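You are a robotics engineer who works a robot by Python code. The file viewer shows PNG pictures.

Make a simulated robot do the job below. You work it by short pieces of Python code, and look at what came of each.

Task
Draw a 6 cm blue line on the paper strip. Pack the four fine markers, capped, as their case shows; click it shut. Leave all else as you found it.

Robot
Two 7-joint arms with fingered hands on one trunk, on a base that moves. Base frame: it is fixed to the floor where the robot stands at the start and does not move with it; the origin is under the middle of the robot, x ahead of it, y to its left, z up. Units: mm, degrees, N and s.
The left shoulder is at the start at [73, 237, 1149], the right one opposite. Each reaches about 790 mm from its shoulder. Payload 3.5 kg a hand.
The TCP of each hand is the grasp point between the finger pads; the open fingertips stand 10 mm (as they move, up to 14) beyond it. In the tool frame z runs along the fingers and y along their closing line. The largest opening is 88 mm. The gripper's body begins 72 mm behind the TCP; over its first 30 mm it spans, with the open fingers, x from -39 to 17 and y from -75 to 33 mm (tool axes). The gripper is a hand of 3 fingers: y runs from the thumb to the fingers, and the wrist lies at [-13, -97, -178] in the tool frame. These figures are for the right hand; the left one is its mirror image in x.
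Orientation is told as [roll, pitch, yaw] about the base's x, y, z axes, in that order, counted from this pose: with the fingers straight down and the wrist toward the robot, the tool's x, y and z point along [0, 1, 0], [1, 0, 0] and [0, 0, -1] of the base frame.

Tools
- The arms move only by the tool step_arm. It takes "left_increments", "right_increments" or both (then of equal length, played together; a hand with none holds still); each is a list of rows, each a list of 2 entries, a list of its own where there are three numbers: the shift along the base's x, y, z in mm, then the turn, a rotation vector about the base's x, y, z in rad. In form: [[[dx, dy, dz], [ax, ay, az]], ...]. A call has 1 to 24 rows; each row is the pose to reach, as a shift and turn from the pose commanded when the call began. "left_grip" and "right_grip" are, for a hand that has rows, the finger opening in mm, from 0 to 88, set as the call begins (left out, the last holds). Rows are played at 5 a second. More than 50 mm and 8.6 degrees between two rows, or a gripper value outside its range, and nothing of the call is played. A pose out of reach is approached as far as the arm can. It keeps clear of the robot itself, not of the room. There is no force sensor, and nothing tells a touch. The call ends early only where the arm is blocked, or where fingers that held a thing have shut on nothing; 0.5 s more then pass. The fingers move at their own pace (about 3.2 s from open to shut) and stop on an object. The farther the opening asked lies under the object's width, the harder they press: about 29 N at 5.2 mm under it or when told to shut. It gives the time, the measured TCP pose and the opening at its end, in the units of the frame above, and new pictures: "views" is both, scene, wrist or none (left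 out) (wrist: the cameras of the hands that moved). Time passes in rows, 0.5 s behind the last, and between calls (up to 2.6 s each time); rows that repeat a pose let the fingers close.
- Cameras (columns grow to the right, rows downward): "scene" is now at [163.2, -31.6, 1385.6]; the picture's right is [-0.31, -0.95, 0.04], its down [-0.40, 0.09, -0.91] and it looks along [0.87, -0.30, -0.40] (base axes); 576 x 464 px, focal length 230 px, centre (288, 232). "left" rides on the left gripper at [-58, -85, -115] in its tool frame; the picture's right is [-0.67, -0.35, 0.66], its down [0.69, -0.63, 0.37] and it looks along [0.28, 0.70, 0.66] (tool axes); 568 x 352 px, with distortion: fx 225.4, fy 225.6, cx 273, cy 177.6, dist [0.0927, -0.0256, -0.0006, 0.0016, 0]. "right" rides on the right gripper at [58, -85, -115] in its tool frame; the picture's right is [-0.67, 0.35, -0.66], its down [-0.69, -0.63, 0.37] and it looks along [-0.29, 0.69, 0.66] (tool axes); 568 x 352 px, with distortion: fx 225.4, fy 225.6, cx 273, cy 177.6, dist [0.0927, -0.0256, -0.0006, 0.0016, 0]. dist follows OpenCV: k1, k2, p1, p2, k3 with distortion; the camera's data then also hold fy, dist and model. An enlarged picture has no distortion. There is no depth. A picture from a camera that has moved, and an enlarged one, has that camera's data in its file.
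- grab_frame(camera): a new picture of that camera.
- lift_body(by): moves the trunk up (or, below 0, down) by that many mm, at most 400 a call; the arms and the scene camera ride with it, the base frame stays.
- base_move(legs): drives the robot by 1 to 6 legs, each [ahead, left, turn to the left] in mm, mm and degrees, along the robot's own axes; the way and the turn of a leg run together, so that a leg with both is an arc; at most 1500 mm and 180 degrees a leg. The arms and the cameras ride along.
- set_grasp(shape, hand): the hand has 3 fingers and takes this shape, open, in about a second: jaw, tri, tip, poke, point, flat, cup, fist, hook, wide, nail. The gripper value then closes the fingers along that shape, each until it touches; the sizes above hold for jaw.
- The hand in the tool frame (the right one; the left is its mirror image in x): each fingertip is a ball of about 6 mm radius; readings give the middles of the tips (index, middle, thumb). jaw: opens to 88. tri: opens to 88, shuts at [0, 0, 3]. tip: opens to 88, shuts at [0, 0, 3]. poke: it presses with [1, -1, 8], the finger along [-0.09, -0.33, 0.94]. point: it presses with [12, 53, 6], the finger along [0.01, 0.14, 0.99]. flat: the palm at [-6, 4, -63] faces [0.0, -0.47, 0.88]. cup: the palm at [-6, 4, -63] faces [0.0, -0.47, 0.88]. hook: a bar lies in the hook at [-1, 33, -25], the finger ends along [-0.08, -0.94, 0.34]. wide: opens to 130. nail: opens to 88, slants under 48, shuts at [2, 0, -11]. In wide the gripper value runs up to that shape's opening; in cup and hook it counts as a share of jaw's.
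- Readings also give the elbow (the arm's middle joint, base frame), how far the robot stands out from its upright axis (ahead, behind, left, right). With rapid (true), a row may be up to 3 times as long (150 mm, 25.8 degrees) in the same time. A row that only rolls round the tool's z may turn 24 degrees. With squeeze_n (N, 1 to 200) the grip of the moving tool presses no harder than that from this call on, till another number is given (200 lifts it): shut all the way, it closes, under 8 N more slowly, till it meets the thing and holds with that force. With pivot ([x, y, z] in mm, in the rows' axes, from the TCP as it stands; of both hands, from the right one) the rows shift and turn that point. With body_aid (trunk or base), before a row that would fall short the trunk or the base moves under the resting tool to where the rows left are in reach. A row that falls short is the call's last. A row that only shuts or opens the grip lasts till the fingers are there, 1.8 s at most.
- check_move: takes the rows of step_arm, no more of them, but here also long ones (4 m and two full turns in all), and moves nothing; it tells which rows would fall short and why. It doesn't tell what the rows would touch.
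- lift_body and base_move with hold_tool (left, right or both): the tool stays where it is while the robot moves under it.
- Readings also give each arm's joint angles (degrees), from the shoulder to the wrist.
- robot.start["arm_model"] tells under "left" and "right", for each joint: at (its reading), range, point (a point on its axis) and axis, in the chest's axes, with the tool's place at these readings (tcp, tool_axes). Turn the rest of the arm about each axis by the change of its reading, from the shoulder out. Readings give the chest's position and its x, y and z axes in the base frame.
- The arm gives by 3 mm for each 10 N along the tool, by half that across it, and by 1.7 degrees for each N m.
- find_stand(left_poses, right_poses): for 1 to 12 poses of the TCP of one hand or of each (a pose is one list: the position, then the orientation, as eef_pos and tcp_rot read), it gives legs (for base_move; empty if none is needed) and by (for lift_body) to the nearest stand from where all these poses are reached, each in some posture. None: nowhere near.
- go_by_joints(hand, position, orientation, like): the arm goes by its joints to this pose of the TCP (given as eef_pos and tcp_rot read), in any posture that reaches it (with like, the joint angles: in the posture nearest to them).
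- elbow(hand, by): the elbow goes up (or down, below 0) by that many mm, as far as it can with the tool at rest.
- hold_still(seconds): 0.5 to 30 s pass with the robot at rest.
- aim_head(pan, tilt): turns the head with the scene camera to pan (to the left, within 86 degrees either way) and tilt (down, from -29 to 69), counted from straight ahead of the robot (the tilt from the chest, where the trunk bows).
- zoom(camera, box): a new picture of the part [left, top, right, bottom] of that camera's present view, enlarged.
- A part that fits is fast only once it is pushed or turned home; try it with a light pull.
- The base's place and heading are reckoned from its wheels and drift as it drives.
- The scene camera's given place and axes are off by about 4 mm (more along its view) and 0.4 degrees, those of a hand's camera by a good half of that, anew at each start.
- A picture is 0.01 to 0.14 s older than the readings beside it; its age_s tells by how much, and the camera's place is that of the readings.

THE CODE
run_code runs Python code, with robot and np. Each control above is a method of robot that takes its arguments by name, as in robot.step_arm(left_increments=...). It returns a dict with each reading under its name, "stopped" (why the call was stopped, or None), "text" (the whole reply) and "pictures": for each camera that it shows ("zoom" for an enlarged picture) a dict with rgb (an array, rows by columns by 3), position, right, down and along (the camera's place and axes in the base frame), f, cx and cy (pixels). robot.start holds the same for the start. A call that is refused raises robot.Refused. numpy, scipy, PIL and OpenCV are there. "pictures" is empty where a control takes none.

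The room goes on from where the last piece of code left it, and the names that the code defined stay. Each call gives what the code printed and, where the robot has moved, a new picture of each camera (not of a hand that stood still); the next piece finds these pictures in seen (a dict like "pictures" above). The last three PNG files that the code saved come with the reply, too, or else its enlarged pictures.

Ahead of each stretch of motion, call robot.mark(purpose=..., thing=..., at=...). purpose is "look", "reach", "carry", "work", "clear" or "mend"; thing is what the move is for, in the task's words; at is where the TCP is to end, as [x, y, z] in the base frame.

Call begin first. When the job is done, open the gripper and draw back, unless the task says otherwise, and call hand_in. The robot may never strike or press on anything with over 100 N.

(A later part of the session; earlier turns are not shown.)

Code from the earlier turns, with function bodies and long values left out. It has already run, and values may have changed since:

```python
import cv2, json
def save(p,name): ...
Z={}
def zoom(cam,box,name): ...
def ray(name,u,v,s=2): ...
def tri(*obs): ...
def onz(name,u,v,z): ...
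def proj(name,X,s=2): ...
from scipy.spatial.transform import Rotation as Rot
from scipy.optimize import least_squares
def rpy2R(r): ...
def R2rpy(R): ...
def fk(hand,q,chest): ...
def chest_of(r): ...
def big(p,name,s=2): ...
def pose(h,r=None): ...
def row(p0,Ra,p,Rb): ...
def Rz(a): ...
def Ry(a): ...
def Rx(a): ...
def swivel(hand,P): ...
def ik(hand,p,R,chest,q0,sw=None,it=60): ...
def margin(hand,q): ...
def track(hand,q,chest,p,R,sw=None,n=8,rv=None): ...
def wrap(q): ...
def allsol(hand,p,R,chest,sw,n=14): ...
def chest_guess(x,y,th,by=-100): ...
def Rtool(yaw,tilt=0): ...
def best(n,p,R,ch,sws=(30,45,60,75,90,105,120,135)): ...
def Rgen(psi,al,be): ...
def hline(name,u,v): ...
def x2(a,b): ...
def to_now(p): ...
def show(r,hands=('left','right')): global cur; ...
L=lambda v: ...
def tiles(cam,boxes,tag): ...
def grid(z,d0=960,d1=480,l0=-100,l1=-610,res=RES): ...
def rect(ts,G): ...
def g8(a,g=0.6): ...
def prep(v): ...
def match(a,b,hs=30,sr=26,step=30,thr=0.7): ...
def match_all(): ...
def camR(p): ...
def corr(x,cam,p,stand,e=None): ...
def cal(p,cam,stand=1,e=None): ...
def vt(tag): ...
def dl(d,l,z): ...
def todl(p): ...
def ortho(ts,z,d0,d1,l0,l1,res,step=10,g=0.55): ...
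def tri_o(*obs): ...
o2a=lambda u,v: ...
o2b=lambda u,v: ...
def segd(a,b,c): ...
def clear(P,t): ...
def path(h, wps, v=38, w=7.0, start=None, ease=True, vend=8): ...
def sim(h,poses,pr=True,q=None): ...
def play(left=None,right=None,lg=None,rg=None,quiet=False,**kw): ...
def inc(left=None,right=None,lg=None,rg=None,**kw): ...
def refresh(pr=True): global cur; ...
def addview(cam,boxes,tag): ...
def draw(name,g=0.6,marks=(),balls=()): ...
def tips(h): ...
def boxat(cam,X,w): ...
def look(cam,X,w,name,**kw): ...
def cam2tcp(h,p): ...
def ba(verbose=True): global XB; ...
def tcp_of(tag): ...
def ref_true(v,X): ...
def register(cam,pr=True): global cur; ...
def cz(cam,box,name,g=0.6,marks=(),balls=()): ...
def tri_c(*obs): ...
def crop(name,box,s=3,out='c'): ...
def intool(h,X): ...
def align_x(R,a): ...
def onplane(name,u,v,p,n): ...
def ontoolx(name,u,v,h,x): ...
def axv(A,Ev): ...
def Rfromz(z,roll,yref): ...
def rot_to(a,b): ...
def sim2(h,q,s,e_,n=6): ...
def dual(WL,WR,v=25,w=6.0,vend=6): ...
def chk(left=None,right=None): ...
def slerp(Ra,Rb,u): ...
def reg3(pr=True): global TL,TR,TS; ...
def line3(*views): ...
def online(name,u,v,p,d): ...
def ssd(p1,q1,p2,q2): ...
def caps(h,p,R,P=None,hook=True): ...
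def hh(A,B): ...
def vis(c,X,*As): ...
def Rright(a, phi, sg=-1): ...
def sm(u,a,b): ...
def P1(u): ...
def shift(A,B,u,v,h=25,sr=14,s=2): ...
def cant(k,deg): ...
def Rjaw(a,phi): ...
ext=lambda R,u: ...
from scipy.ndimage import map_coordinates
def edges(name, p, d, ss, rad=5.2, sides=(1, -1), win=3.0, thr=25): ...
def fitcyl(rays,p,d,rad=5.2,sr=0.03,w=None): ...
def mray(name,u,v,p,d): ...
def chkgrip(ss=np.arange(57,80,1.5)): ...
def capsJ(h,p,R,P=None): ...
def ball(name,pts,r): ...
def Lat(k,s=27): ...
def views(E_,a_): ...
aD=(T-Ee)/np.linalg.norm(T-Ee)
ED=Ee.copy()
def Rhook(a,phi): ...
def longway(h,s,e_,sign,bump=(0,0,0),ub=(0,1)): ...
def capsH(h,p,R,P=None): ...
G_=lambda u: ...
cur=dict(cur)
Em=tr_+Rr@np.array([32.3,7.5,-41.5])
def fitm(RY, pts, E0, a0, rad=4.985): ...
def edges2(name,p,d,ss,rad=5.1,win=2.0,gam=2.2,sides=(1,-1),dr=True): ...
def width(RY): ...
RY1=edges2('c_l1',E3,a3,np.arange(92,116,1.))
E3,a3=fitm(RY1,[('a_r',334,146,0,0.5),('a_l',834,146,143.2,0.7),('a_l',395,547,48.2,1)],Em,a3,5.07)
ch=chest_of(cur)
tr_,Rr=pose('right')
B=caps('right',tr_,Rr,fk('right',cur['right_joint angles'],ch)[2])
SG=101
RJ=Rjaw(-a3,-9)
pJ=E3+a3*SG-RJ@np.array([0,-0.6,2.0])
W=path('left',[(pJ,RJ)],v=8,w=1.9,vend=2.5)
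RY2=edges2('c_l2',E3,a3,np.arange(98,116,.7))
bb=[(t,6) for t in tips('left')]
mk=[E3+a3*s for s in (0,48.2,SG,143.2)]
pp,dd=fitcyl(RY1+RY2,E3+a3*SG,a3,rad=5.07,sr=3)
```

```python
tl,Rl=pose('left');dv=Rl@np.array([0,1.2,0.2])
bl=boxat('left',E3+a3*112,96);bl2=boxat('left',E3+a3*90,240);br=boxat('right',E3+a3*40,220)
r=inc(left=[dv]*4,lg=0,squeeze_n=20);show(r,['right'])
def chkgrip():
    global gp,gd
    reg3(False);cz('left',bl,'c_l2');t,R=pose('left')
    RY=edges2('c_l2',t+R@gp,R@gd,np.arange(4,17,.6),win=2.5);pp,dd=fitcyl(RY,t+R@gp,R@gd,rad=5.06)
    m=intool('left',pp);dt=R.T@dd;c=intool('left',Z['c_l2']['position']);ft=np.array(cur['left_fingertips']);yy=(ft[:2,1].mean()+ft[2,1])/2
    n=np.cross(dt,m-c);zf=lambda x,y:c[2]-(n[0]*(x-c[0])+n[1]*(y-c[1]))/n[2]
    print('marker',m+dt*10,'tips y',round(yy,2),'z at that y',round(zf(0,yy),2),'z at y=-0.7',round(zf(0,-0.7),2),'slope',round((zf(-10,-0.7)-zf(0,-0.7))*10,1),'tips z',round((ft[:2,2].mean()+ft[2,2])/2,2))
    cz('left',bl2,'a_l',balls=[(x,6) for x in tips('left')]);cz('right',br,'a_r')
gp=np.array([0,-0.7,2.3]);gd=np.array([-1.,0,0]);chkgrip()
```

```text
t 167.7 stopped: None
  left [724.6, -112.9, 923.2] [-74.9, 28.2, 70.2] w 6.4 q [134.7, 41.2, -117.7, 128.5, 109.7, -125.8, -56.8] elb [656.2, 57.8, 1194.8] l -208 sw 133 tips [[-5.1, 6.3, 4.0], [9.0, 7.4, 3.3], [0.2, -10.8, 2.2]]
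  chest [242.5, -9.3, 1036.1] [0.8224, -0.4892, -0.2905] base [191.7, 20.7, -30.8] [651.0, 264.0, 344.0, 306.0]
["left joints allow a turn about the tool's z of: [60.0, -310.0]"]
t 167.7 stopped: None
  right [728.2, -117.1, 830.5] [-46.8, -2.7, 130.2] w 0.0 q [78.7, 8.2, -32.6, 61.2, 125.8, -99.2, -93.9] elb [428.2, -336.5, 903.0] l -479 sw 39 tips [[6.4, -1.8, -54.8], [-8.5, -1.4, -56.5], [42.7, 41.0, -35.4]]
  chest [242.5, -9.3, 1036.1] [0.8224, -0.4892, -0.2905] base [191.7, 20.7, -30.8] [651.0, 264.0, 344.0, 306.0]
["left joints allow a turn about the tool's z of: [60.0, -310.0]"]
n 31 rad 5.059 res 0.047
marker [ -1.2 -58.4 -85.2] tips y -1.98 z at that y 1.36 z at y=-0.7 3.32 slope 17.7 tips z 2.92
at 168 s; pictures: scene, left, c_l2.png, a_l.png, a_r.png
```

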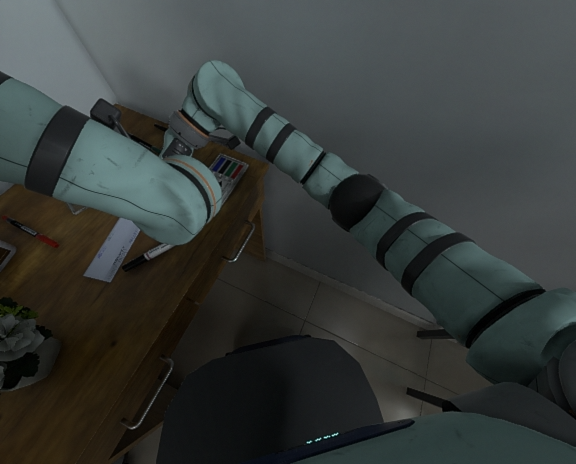

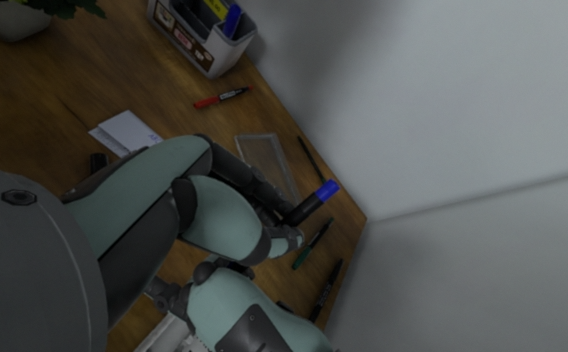

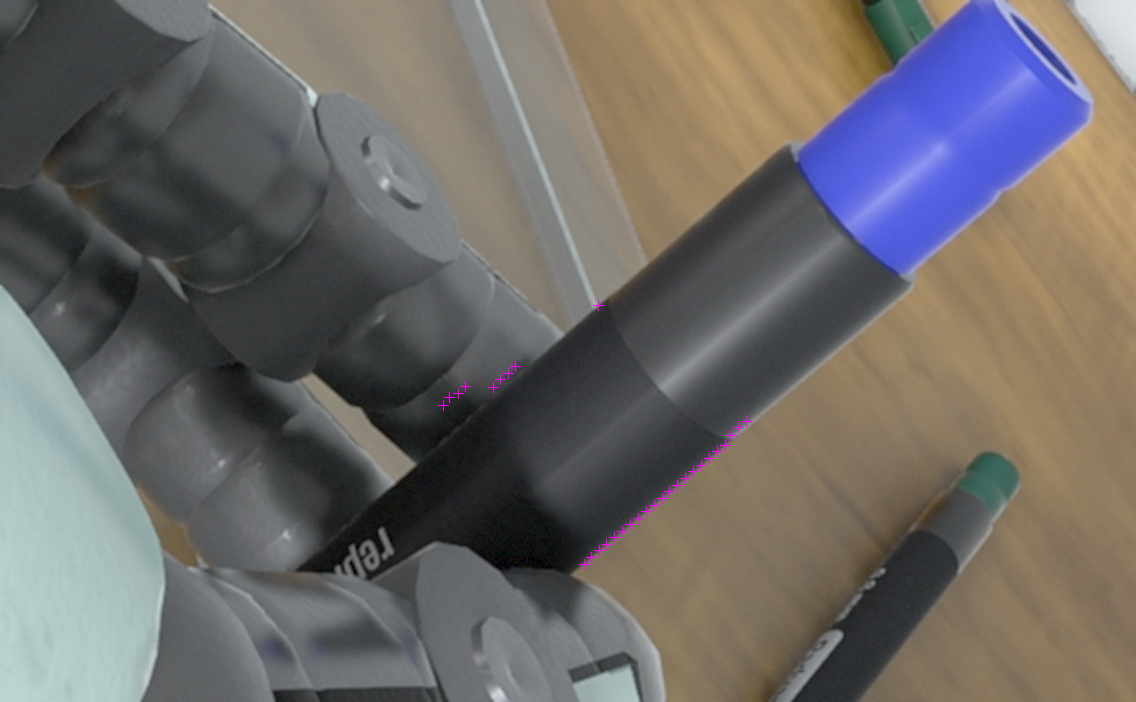

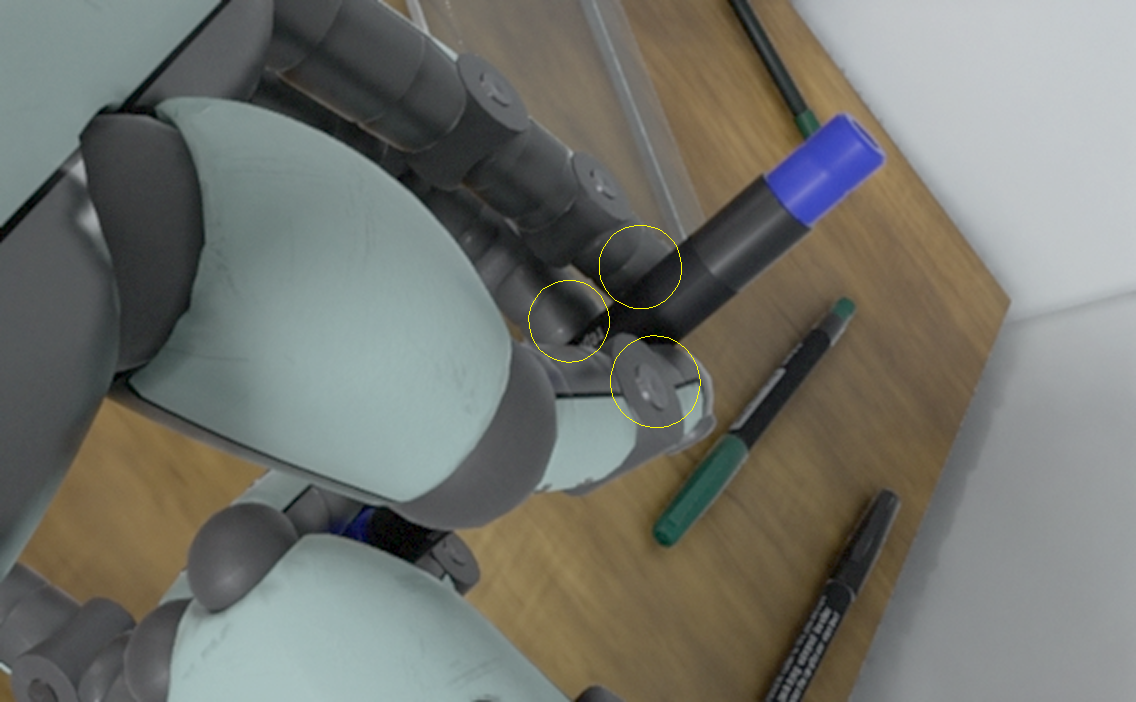

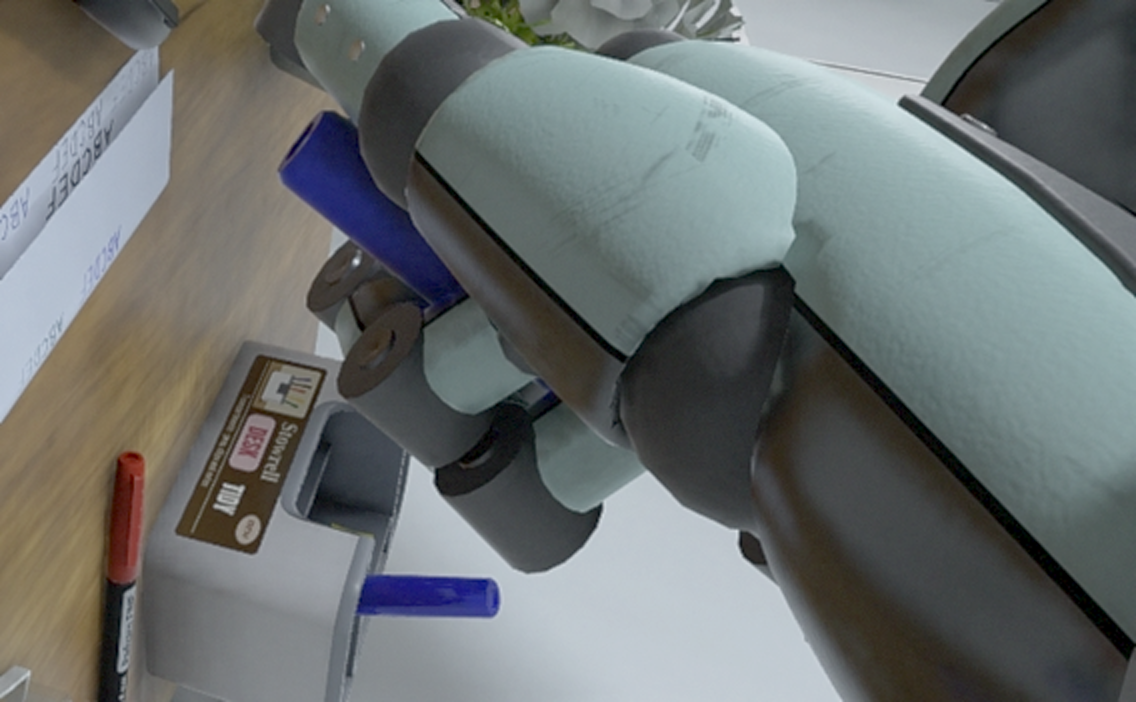

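```python
def chkgrip(pics=True):
    global gp,gd
    reg3(False);cz('left',bl,'c_l2');t,R=pose('left')
    RY=edges2('c_l2',t+R@gp,R@gd,np.arange(5,27,.7),win=2.5)
    up=np.sign(np.cross(R@gd,t+R@gp-Z['c_l2']['position'])@R[:,1])
    RY=[r for r in RY if r[2]!=up or r[4]>17];w=width(RY)
    ft=np.array(cur['left_fingertips']);yy=(ft[:2,1].mean()+ft[2,1])/2;c=intool('left',Z['c_l2']['position'])
    lo=[r for r in RY if r[2]!=up];k=np.polyfit([r[4] for r in lo],[r[3]-w[1] for r in lo],1)
    n=-up*np.cross(gd,gp-c);n/=np.linalg.norm(n);A=gp+n*k[1];Bp=gp+gd*20+n*np.polyval(k,20);n=np.cross(A-c,Bp-c)
    zf=lambda x,y:c[2]-(n[0]*(x-c[0])+n[1]*(y-c[1]))/n[2]
    print('width',w,'tips y',round(yy,2),'z at that y',round(zf(0,yy),2),'z at y=-1.5',round(zf(0,-1.5),2),'slope',round((zf(-10,-1.5)-zf(0,-1.5))*10,1),'tips z',round((ft[:2,2].mean()+ft[2,2])/2,2))
    if pics:cz('left',bl2,'a_l',balls=[(x,6) for x in tips('left')]);cz('right',br,'a_r')
gp=np.array([0,-1.7,2.8]);chkgrip(False)
```

```text
width [14.0, 4.95, 0.014] tips y -1.98 z at that y 3.6 z at y=-1.5 4.29 slope 1.8 tips z 2.92
at 168 s; pictures: c_l2.png
```

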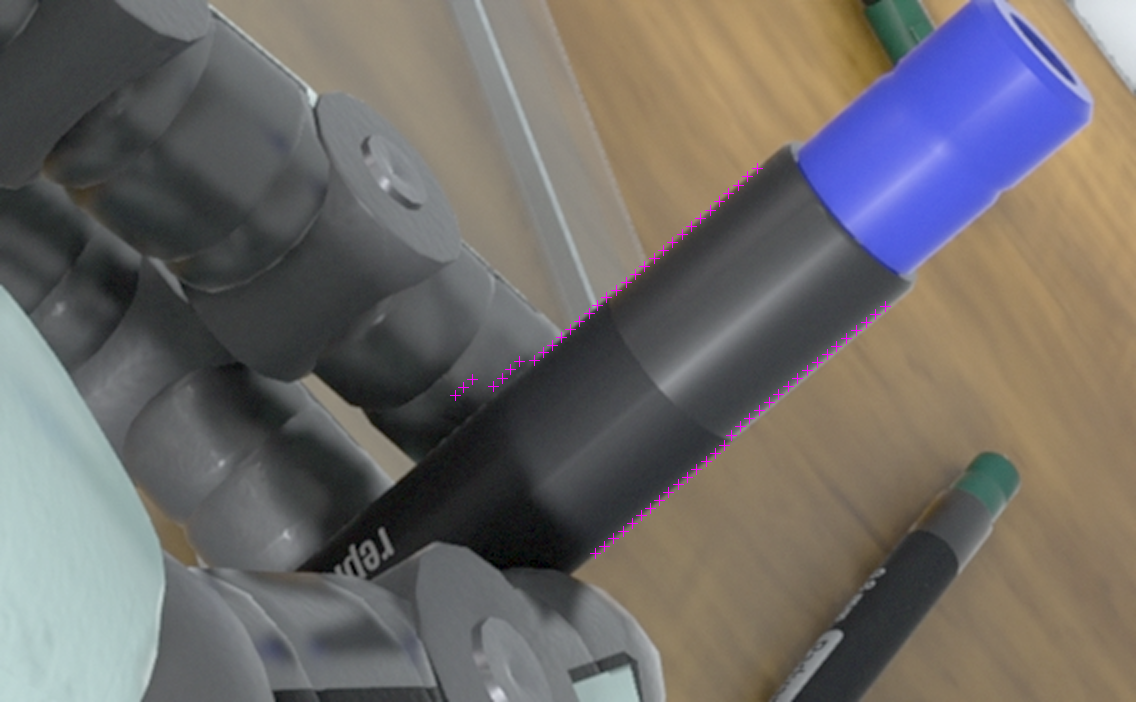

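```python
PL0=pose('left');PR0=pose('right');cr0=Z['a_r']['position'].copy();tl,Rl=PL0
piv=PR0[0]+PR0[1]@np.array([8,5.7,-47.5]);kx=Rl[:,2].copy()
gq=tl+Rl@np.array([0,-2,3.5]);a3=(gq-piv)/np.linalg.norm(gq-piv)
kx=np.cross(a3,Rl[:,1]);kx/=np.linalg.norm(kx)
def CP(deg,k=0):
    Q=cv2.Rodrigues(kx*np.radians(deg))[0];return piv+Q@(tl-piv+a3*k),Q@Rl
state=[0,0]
def goto(seq,**kw):
    a=[row(*CP(*state),*CP(*s)) for s in seq];r=robot.step_arm(left_increments=a,**kw);show(r);state[:]=seq[-1];return r
def load():
    t,R=pose('right');rv=np.degrees(Rot.from_matrix(R@PR0[1].T).as_rotvec());dt=t-PR0[0];a=cv2.Rodrigues(kx*np.radians(state[0]))[0]@a3
    t2,R2=pose('left');c=CP(*state)
    with np.printoptions(precision=2):print('right give: rot',rv,'about cant',round(rv@kx,2),'shift',dt,'along',round(dt@a,2),'| left off (tool)',R2.T@(t2-c[0]),R2.T@np.degrees(Rot.from_matrix(R2@c[1].T).as_rotvec()))
print(hh(capsJ('left',*CP(22)),B));sim('left',[CP(7),CP(14),CP(22)])
robot.mark(purpose='work',thing='cap of the blue marker',at=L(CP(14)[0]))
r=goto([(2,0),(6,0),(10,0),(13,0),(14,0)]);chkgrip();load()
```

```text
(np.float64(32.516583304497075), 'f2', 'f1')
sim 3 rows; end q [ 127.   53. -111.  133.   98. -115.  -53.] sw 123.0 min margin/obst/sw/wall [ 11. 118. 123. 216.]
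t 169.2 stopped: None
  left [729.3, -99.7, 912.2] [-71.9, 41.8, 75.2] w 1.6 q [130.8, 49.2, -113.8, 131.9, 102.7, -119.0, -54.0] elb [672.7, 98.0, 1183.6] l -177 sw 127 tips [[-5.1, 1.9, 1.4], [8.5, 1.9, 1.0], [0.7, -4.2, -0.2]]
  right [729.0, -115.8, 829.6] [-46.6, -2.2, 130.3] w 0.0 q [78.7, 8.2, -32.9, 61.4, 125.2, -99.0, -93.9] elb [424.8, -334.8, 898.4] l -476 sw 40 tips [[5.9, -1.7, -55.9], [-7.7, -1.2, -56.2], [42.7, 41.0, -35.4]]
  chest [242.5, -9.1, 1036.1] [0.8224, -0.4892, -0.2905] base [191.7, 20.7, -30.8] [649.0, 264.0, 385.0, 306.0]
["left joints allow a turn about the tool's z of: [80.0, -300.0]"]
Traceback (most recent call last):
  File "code145", line 16, in <module>
    r=goto([(2,0),(6,0),(10,0),(13,0),(14,0)]);chkgrip();load()
                                               ~~~~~~~^^
  File "code144", line 8, in chkgrip
    lo=[r for r in RY if r[2]!=up];k=np.polyfit([r[4] for r in lo],[r[3]-w[1] for r in lo],1)
                                     ~~~~~~~~~~^^^^^^^^^^^^^^^^^^^^^^^^^^^^^^^^^^^^^^^^^^^^^^
TypeError: expected non-empty vector for x
at 169 s; pictures: scene, left, c_l2.png
```

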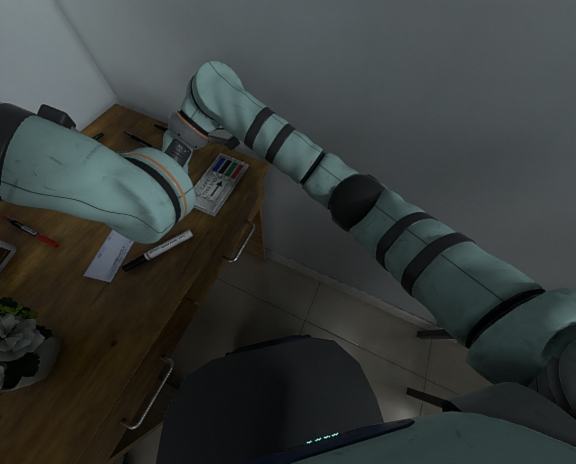

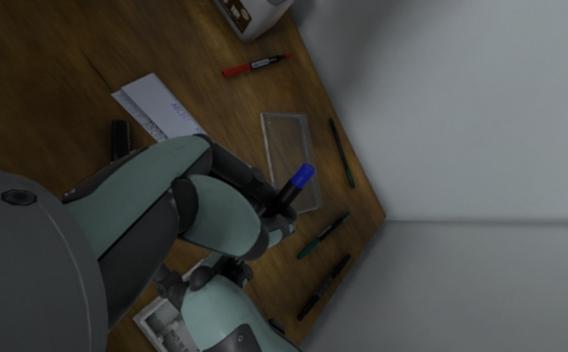

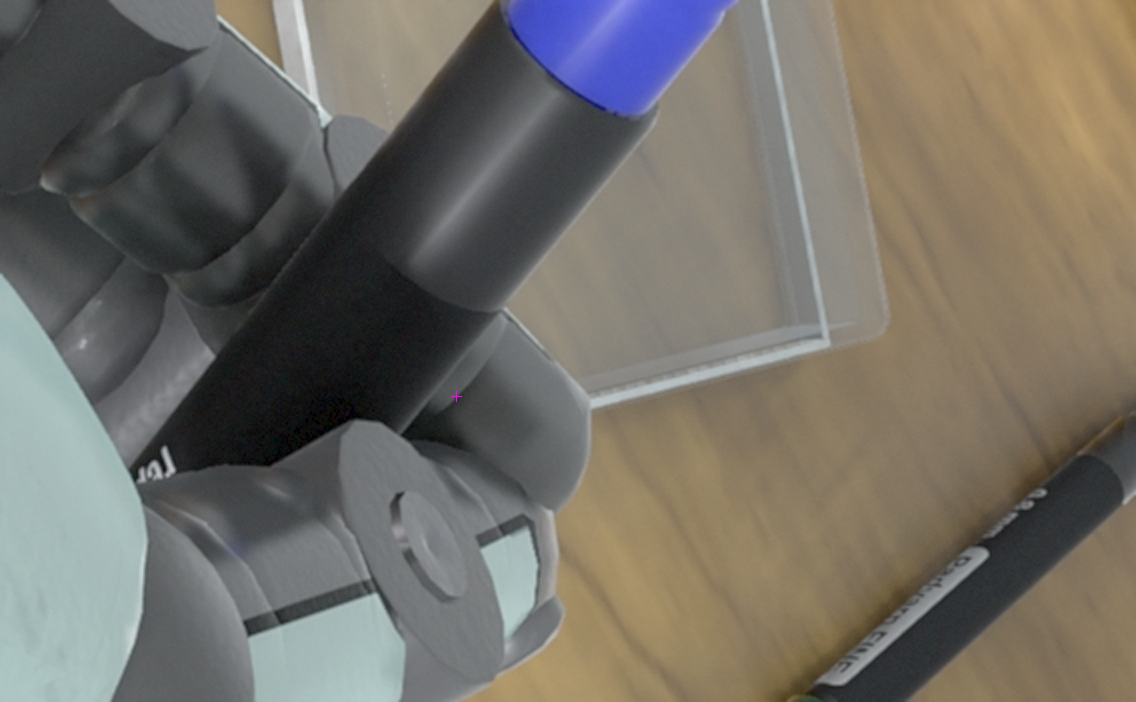

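```python
reg3();load()
cz('left',bl2,'a_l',balls=[(x,6) for x in tips('left')]);cz('right',br,'a_r');look('scene',pose('left')[0],160,'a_s');
```

```text
left reg n 995 e [0.44 1.15 0.71 0.02 0.05 0.1 ] res 0.06
  tcp [729.  -97.  911.9] dl [ 630.5 -378.6  911.9] [-71.8  41.9  75.4]
right reg n 725 e [-1.4   1.59  0.76  0.08  0.06 -0.11] res 0.04
  tcp [ 727.6 -114.3  830.2] dl [ 622.3 -393.8  830.2] [-46.7  -2.3 130.2]
scene reg n 756 e [-0.42  0.55  0.15 -0.02 -0.01 -0.02] res 0.05
right give: rot [-0.61 -0.21  0.04] about cant 0.43 shift [ 0.01  1.24 -1.28] along -0.28 | left off (tool) [ 0.07 -0.2   0.65] [ 0.25 -0.06 -0.27]
at 169 s; pictures: a_l.png, a_r.png, a_s.png
```

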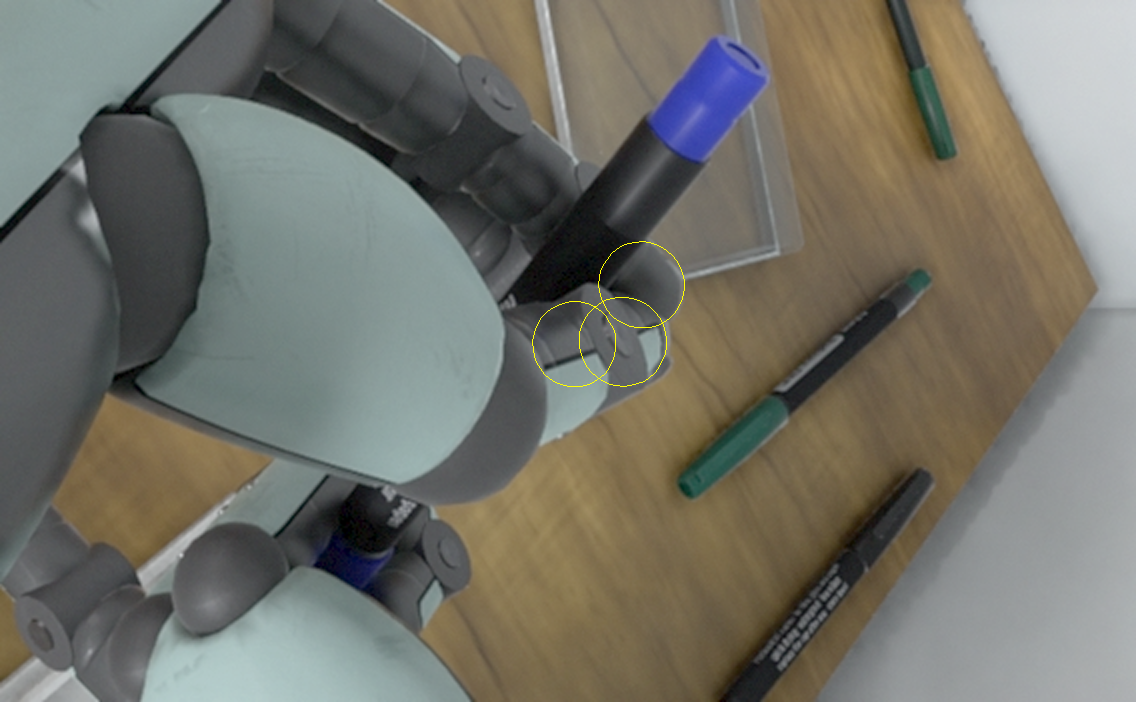

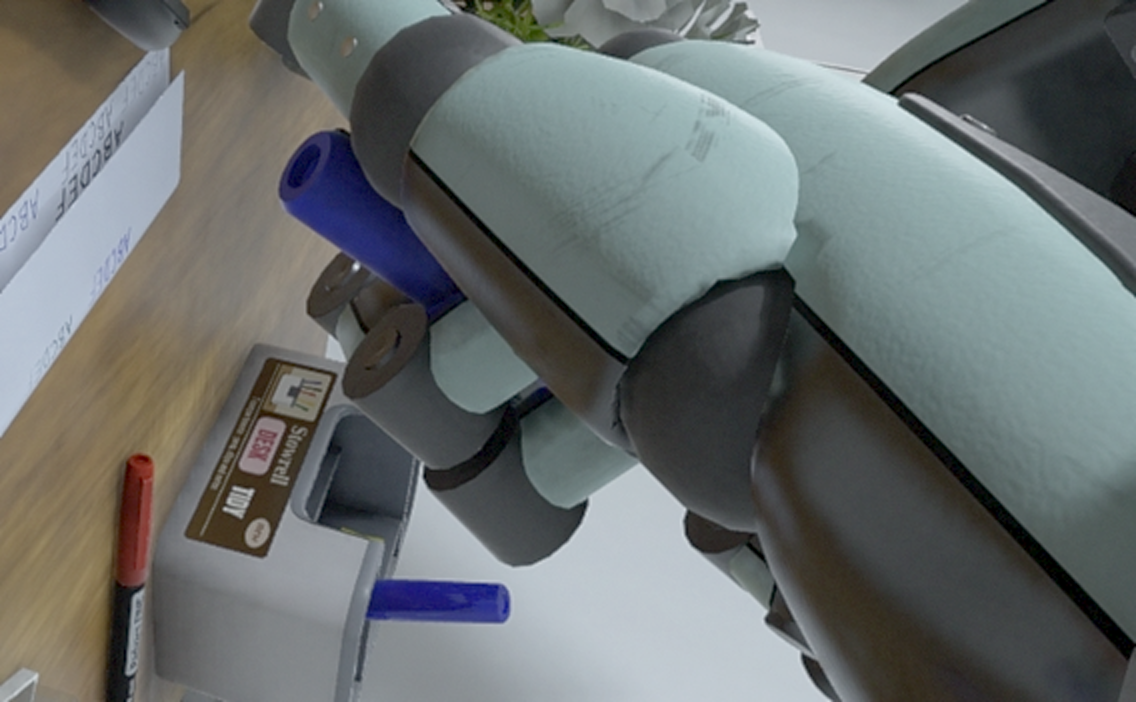

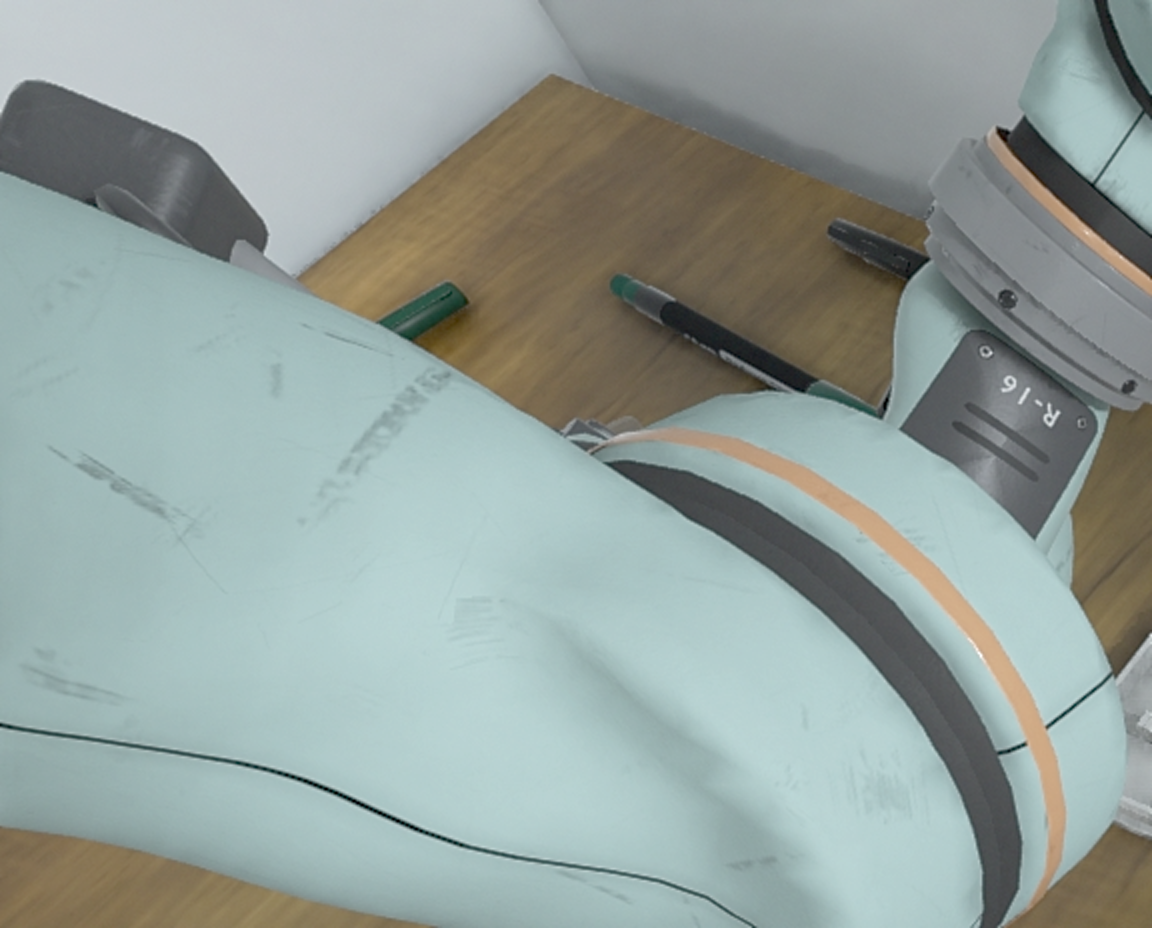

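```python
tl,Rl=pose('left');tr_,Rr=pose('right')
E0=onplane('a_r',305,167,tr_+Rr[:,0]*30,Rr[:,0]);a0=tl+Rl@np.array([0,-3,-11])-E0;a0/=np.linalg.norm(a0)
cz('left',bl,'c_l2');RY=[mray('c_l2',*uv,E0,a0) for uv in ((500,5),(440,75),(395,128),(654,120),(580,215),(510,305))]*4
E4,a4=fitm(RY,[('a_r',305,167,0,0.5),('a_l',742,58,143.2,0.7),('a_l',364,535,48.2,1)],E0,a0,4.95)
print(intool('left',E4+a4*SG),intool('right',E4),intool('right',E4+a4*33),Rr.T@a4*100,Rl.T@a4*100)
look('left',E4+a4*48,96,'b_l',g=0.45,balls=[(E4+a4*60,5.05),(E4+a4*40,5.85)]);look('right',E4+a4*15,96,'b_r',g=0.45,balls=[(E4+a4*3,4.4),(E4+a4*16,5.3)]);
```

```text
res 0.6 [np.float64(1.16), np.float64(41.5), np.float64(20.86)]
[ 20.5 -32.8 -55.1] [ 24.9  13.2 -34.8] [  2.5  25.  -56. ] [-67.8  35.8 -64.2] [-70.3 -49.6 -51. ]
at 169 s; pictures: c_l2.png, b_l.png, b_r.png
```

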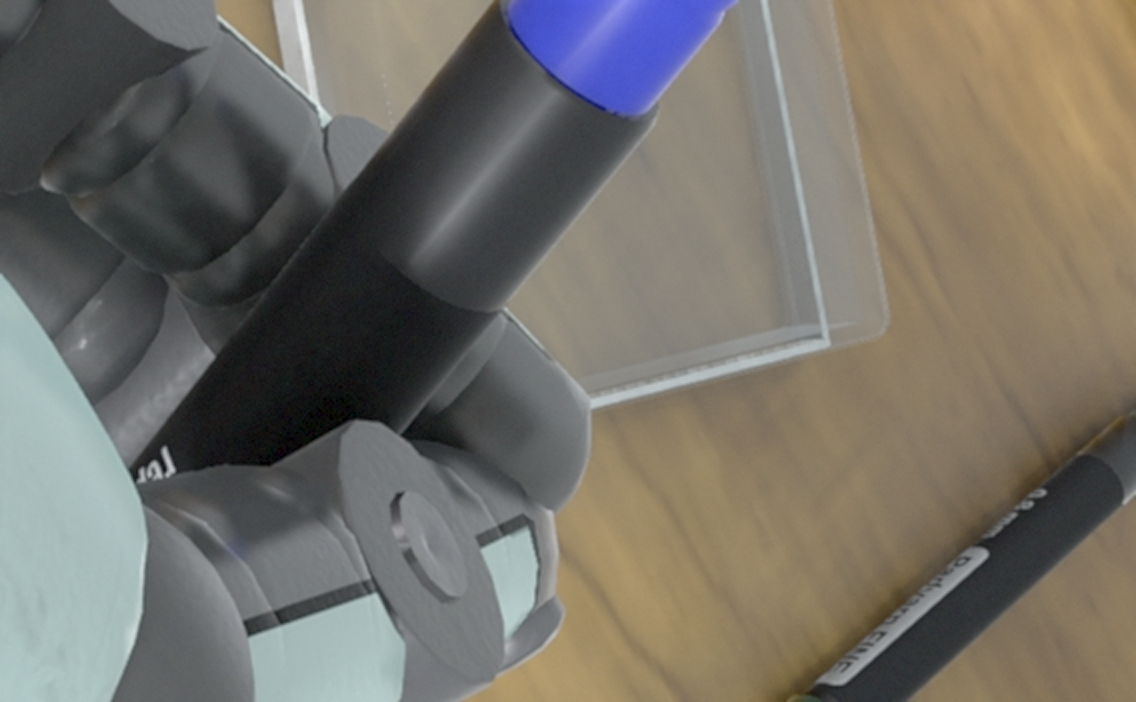

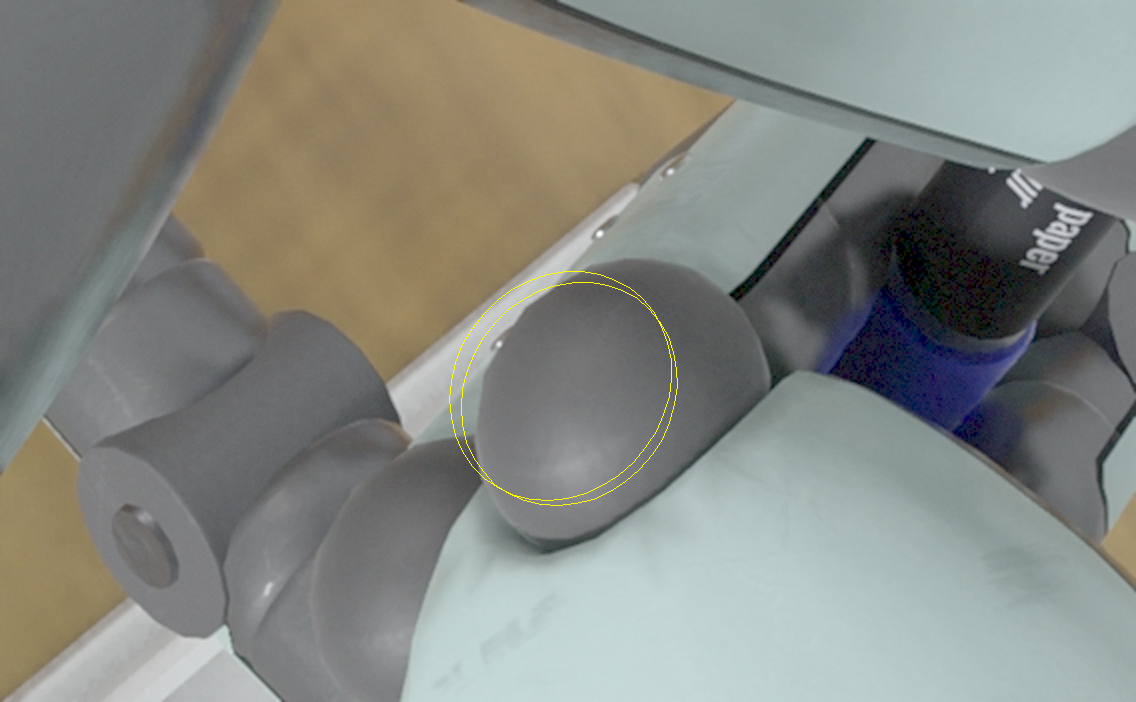

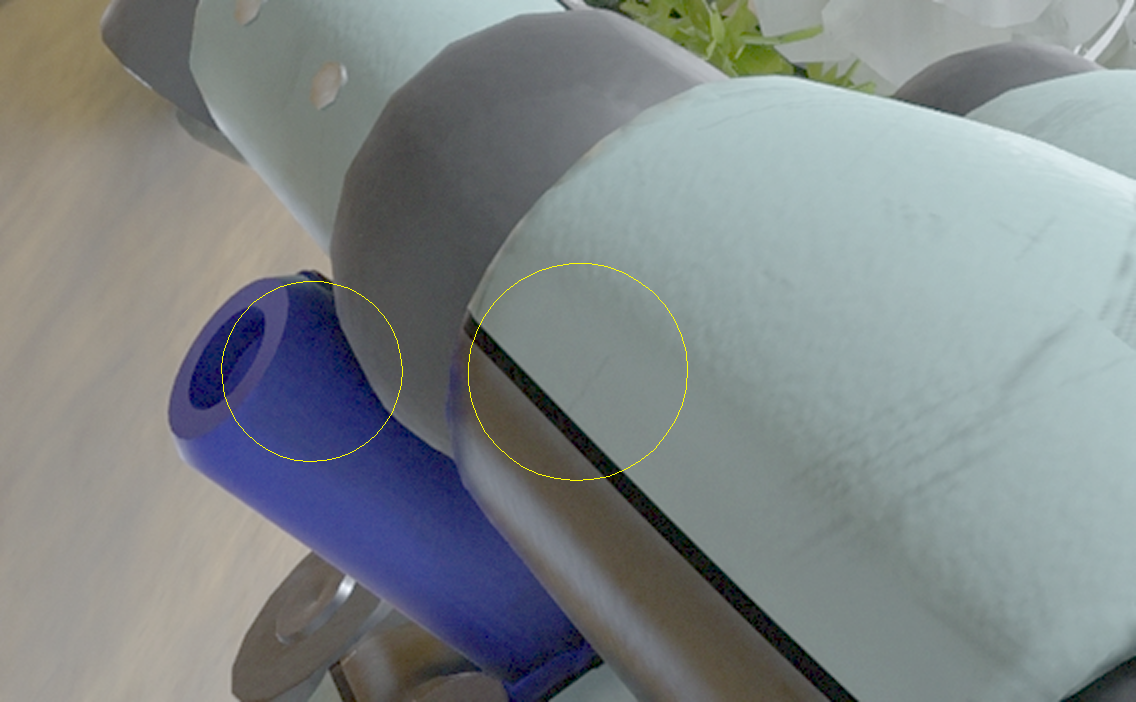

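```python
T0=onplane('a_l',742,58,tl-Rl[:,0]*41,Rl[:,0]);a0=(T0-E0)/np.linalg.norm(T0-E0)
RY=[mray('c_l2',*uv,E0,a0) for uv in ((500,5),(440,75),(395,128),(654,120),(580,215),(510,305))]*2
E4,a4=fitm(RY,[('a_r',305,167,0,0.5),('a_l',742,58,143.2,0.7),('b_l',958,308,48.2,0.7)],E0,a0,4.95)
print(intool('left',E4+a4*SG),intool('right',E4),intool('right',E4+a4*33),Rr.T@a4*100,Rl.T@a4*100)
for uv in ((178,457),(330,565),(505,678)):
    c,d_=ray('b_r',*uv);n=np.cross(a4,d_);n/=np.linalg.norm(n);print(round((c-E4)@n,2),round((online('b_r',*uv,E4,a4)-E4)@a4,1))
print('rest',PR0[1].T@(E3-PR0[0]),PR0[1].T@a3*100)
```

```text
res 1.01 [np.float64(0.1), np.float64(0.3), np.float64(0.34)]
[  2.    0.4 -11.5] [ 32.1  -4.9 -49.1] [  0.6   5.2 -49.8] [-95.2  30.4  -2. ] [-98.4   2.8 -17.5]
-4.47 0.4
-4.91 9.0
-5.04 19.6
rest [ 31.8   4.8 -43.1] [-98.1   0.8 -19.3]
at 169 s; pictures: none, as the robot has not moved
```

```python
tl,Rl=pose('left')
def Rleft(a,phi): return Rright(a,phi,-1)   # tool x = -a, wrist at phi
R1=Rleft(a3,14);p1=piv+a3*(131-24.5)-R1@np.array([1.5,17,-37])
W=path('left',[(CP(5)[0],CP(5)[1]),(CP(1)[0]+a3*6+CP(0)[1][:,2]*8,CP(1)[1]),(p1,R1)],v=7,w=3,vend=3);sim('left',W)
B=caps('right',*pose('right'));print(min(hh(capsJ('left',*w),B) for w in W),hh(capsH('left',p1-a3*27,R1),B),hh(capsH('left',p1,R1),B))
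for w in W:
    m=w[1].T@(piv-w[0]);d_=w[1].T@a3;print((m-d_*m[0]/d_[0]).round(),end=' ')
```

```text
sim 14 rows; end q [ 131.   48. -112.  123.   99. -123.  -74.] sw 127.0 min margin/obst/sw/wall [ 12. 121. 125. 171.]
(np.float64(30.901499652179048), 'th', 'palm') (np.float64(16.11003176261223), 'palm', 'palm') (np.float64(39.55536365530945), 'flange', 'flange')
[  0. -22.   3.] [  0. -25.   3.] [  0. -27.   2.] [  0. -24.  -3.] [  0. -20.  -7.] [  0. -15. -10.] [  0. -10. -14.] [  0.  -5. -17.] [  0.  -1. -21.] [  0.   4. -25.] [  0.   8. -28.] [  0.  12. -32.] [  0.  15. -35.] [  0.  17. -37.]
at 169 s; pictures: none, as the robot has not moved
```

```python
W=path('left',[(p1,R1)],v=8,w=3,vend=3);sim('left',W)
robot.mark(purpose='mend',thing='blue marker',at=L(p1))
r=play(left=W,lg=50,squeeze_n=200);show(r,['right']);assert r['stopped'] is None
reg3(False);tr_,Rr=pose('right');mk=[E3+a3*s for s in (0,48.2,117.5,143.2)]
look('left',E3+a3*110,300,'a_l',marks=mk);cz('right',br,'a_r',marks=mk);look('scene',E3+a3*70,160,'a_s',marks=mk);
```

```text
sim 11 rows; end q [ 131.   48. -112.  123.   99. -123.  -74.] sw 127.0 min margin/obst/sw/wall [ 13. 124. 127. 171.]
t 171.9 stopped: None
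  left [763.8, -137.8, 949.6] [-75.3, 28.3, 64.9] w 48.4 q [130.6, 48.8, -111.4, 123.6, 99.7, -124.0, -73.6] elb [673.1, 94.2, 1187.4] l -181 sw 126 tips [[-5.2, 30.2, 3.2], [8.4, 31.3, 2.4], [0.1, -32.3, 2.3]]
  chest [241.5, -8.8, 1035.8] [0.8226, -0.4894, -0.2894] base [191.7, 20.7, -30.8] [651.0, 264.0, 379.0, 306.0]
["left joints allow a turn about the tool's z of: [80.0, -250.0]"]
t 171.9 stopped: None
  right [728.9, -117.9, 831.4] [-46.9, -2.8, 130.2] w 0.0 q [78.6, 8.1, -32.6, 61.0, 125.7, -99.2, -94.1] elb [424.6, -333.2, 901.9] l -474 sw 39 tips [[5.9, -1.8, -55.0], [-8.5, -2.1, -56.8], [33.0, 43.9, -36.8]]
  chest [241.5, -8.8, 1035.8] [0.8226, -0.4894, -0.2894] base [191.7, 20.7, -30.8] [651.0, 264.0, 379.0, 306.0]
["left joints allow a turn about the tool's z of: [80.0, -250.0]"]
at 172 s; pictures: scene, left, a_l.png, a_r.png, a_s.png
```

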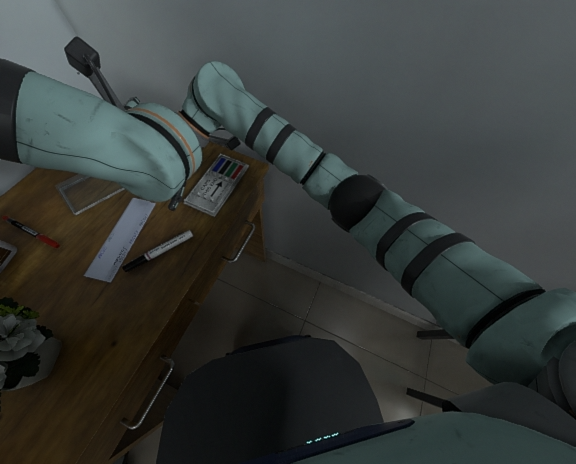

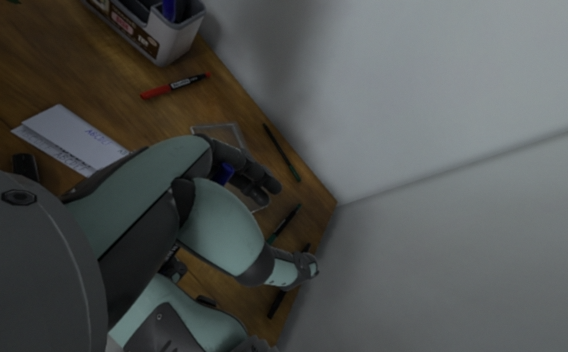

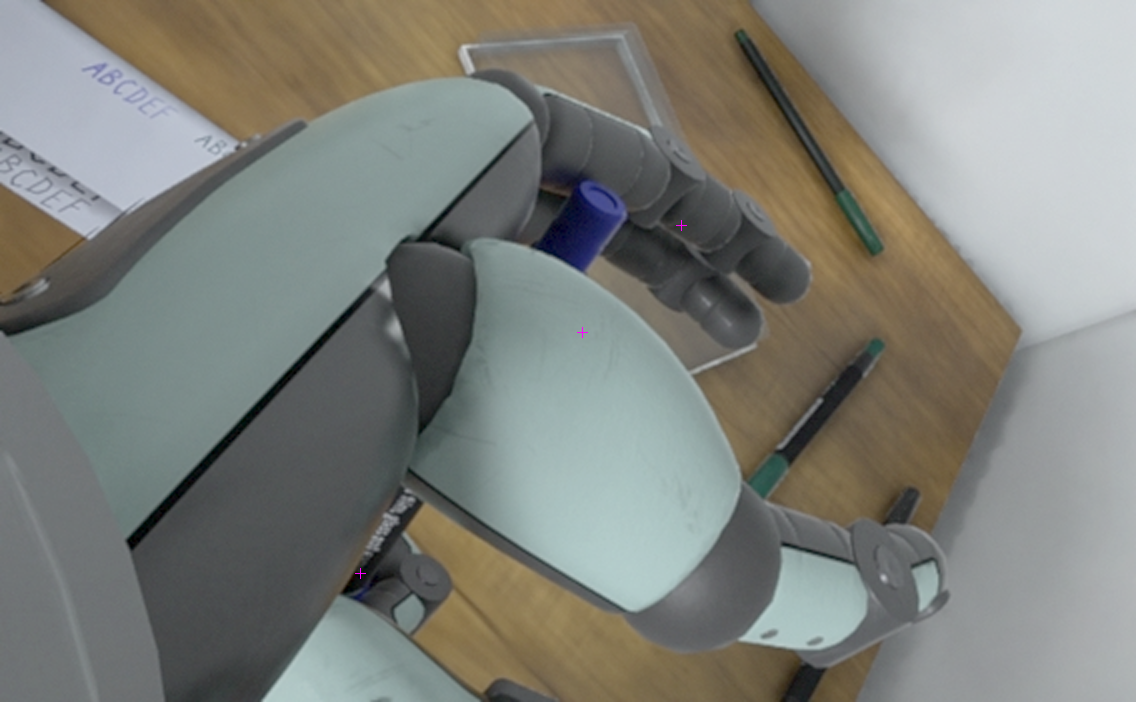

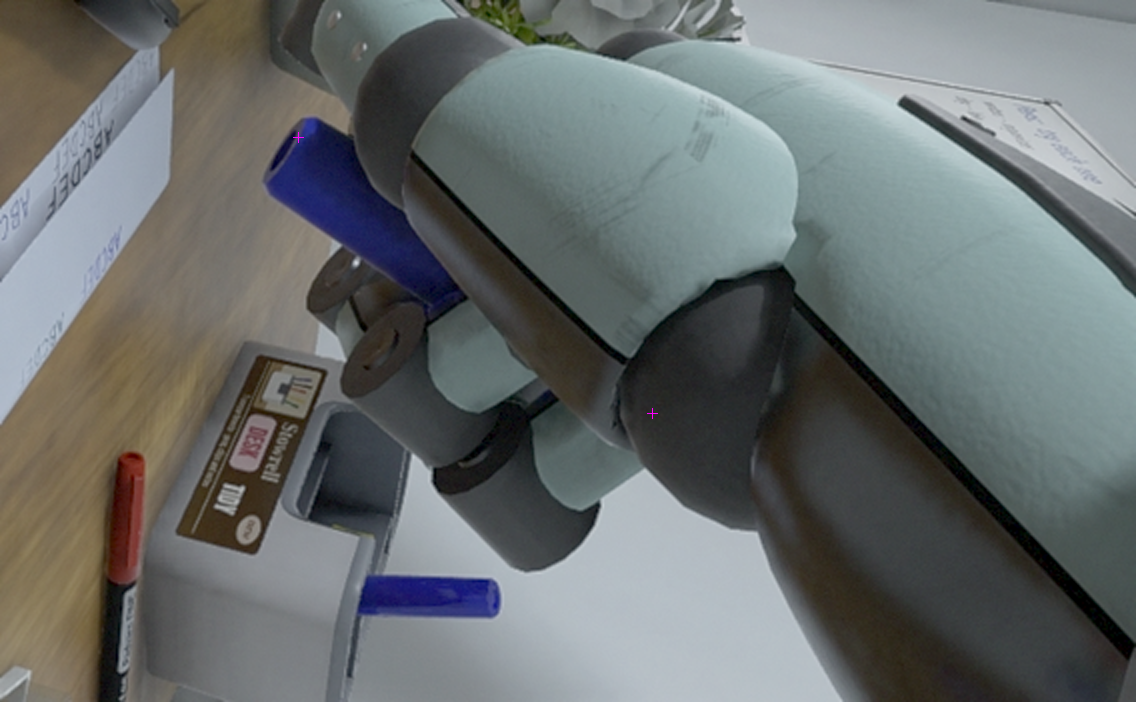

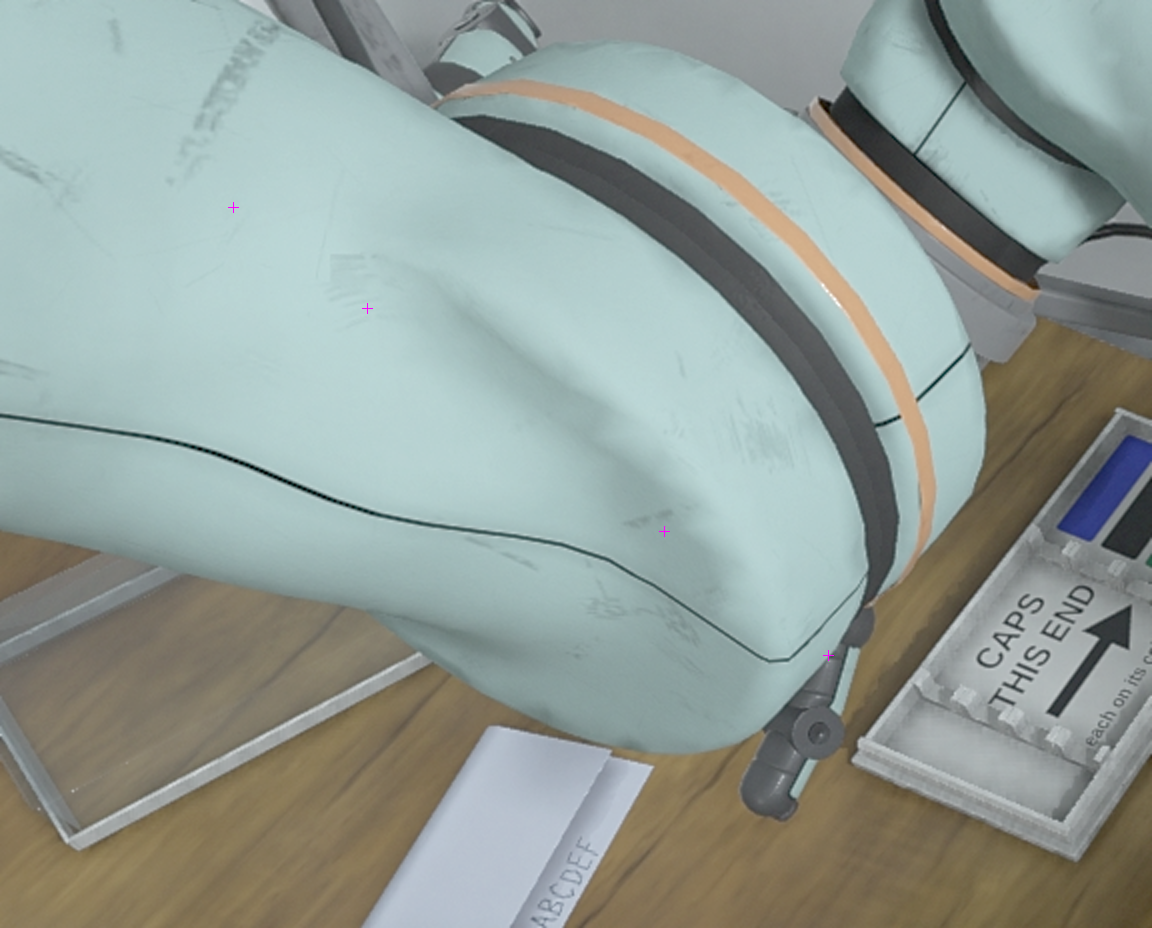

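```python
tl,Rl=pose('left')
look('left',tl+Rl@np.array([-8,18,-50]),96,'c_l1',g=0.45)
c,d_=ray('a_l',600,198);E0=onplane('a_r',287,150,tr_+Rr[:,0]*32,Rr[:,0]);print(intool('right',E0))
for t in (115,120,125,130,135,140):
    X=c+d_*t;a=(X-E0)/np.linalg.norm(X-E0);print(t,intool('left',X),round(np.linalg.norm(X-E0),1),intool('right',E0+a*33),Rr.T@a*100)
# plug radius from the earlier close view
for uv in ((890,75),(1005,193),(803,148),(915,268)):
    pass
```

```text
[ 32.    2.6 -42.8]
115 [-14.5   4.6 -58. ] 150.0 [  1.1   7.  -53.4] [-93.7  13.4 -32.1]
120 [-12.6   8.4 -55.5] 147.5 [  0.8   6.9 -52.5] [-94.7  13.  -29.4]
125 [-10.7  12.3 -53. ] 145.1 [  0.5   6.7 -51.5] [-95.6  12.5 -26.6]
130 [ -8.8  16.2 -50.5] 142.8 [  0.2   6.6 -50.6] [-96.4  12.  -23.6]
135 [ -6.9  20.1 -48. ] 140.7 [ -0.1   6.4 -49.5] [-97.2  11.4 -20.6]
140 [ -5.   24.  -45.5] 138.7 [ -0.3   6.2 -48.5] [-97.9  10.8 -17.4]
at 172 s; pictures: c_l1.png
```

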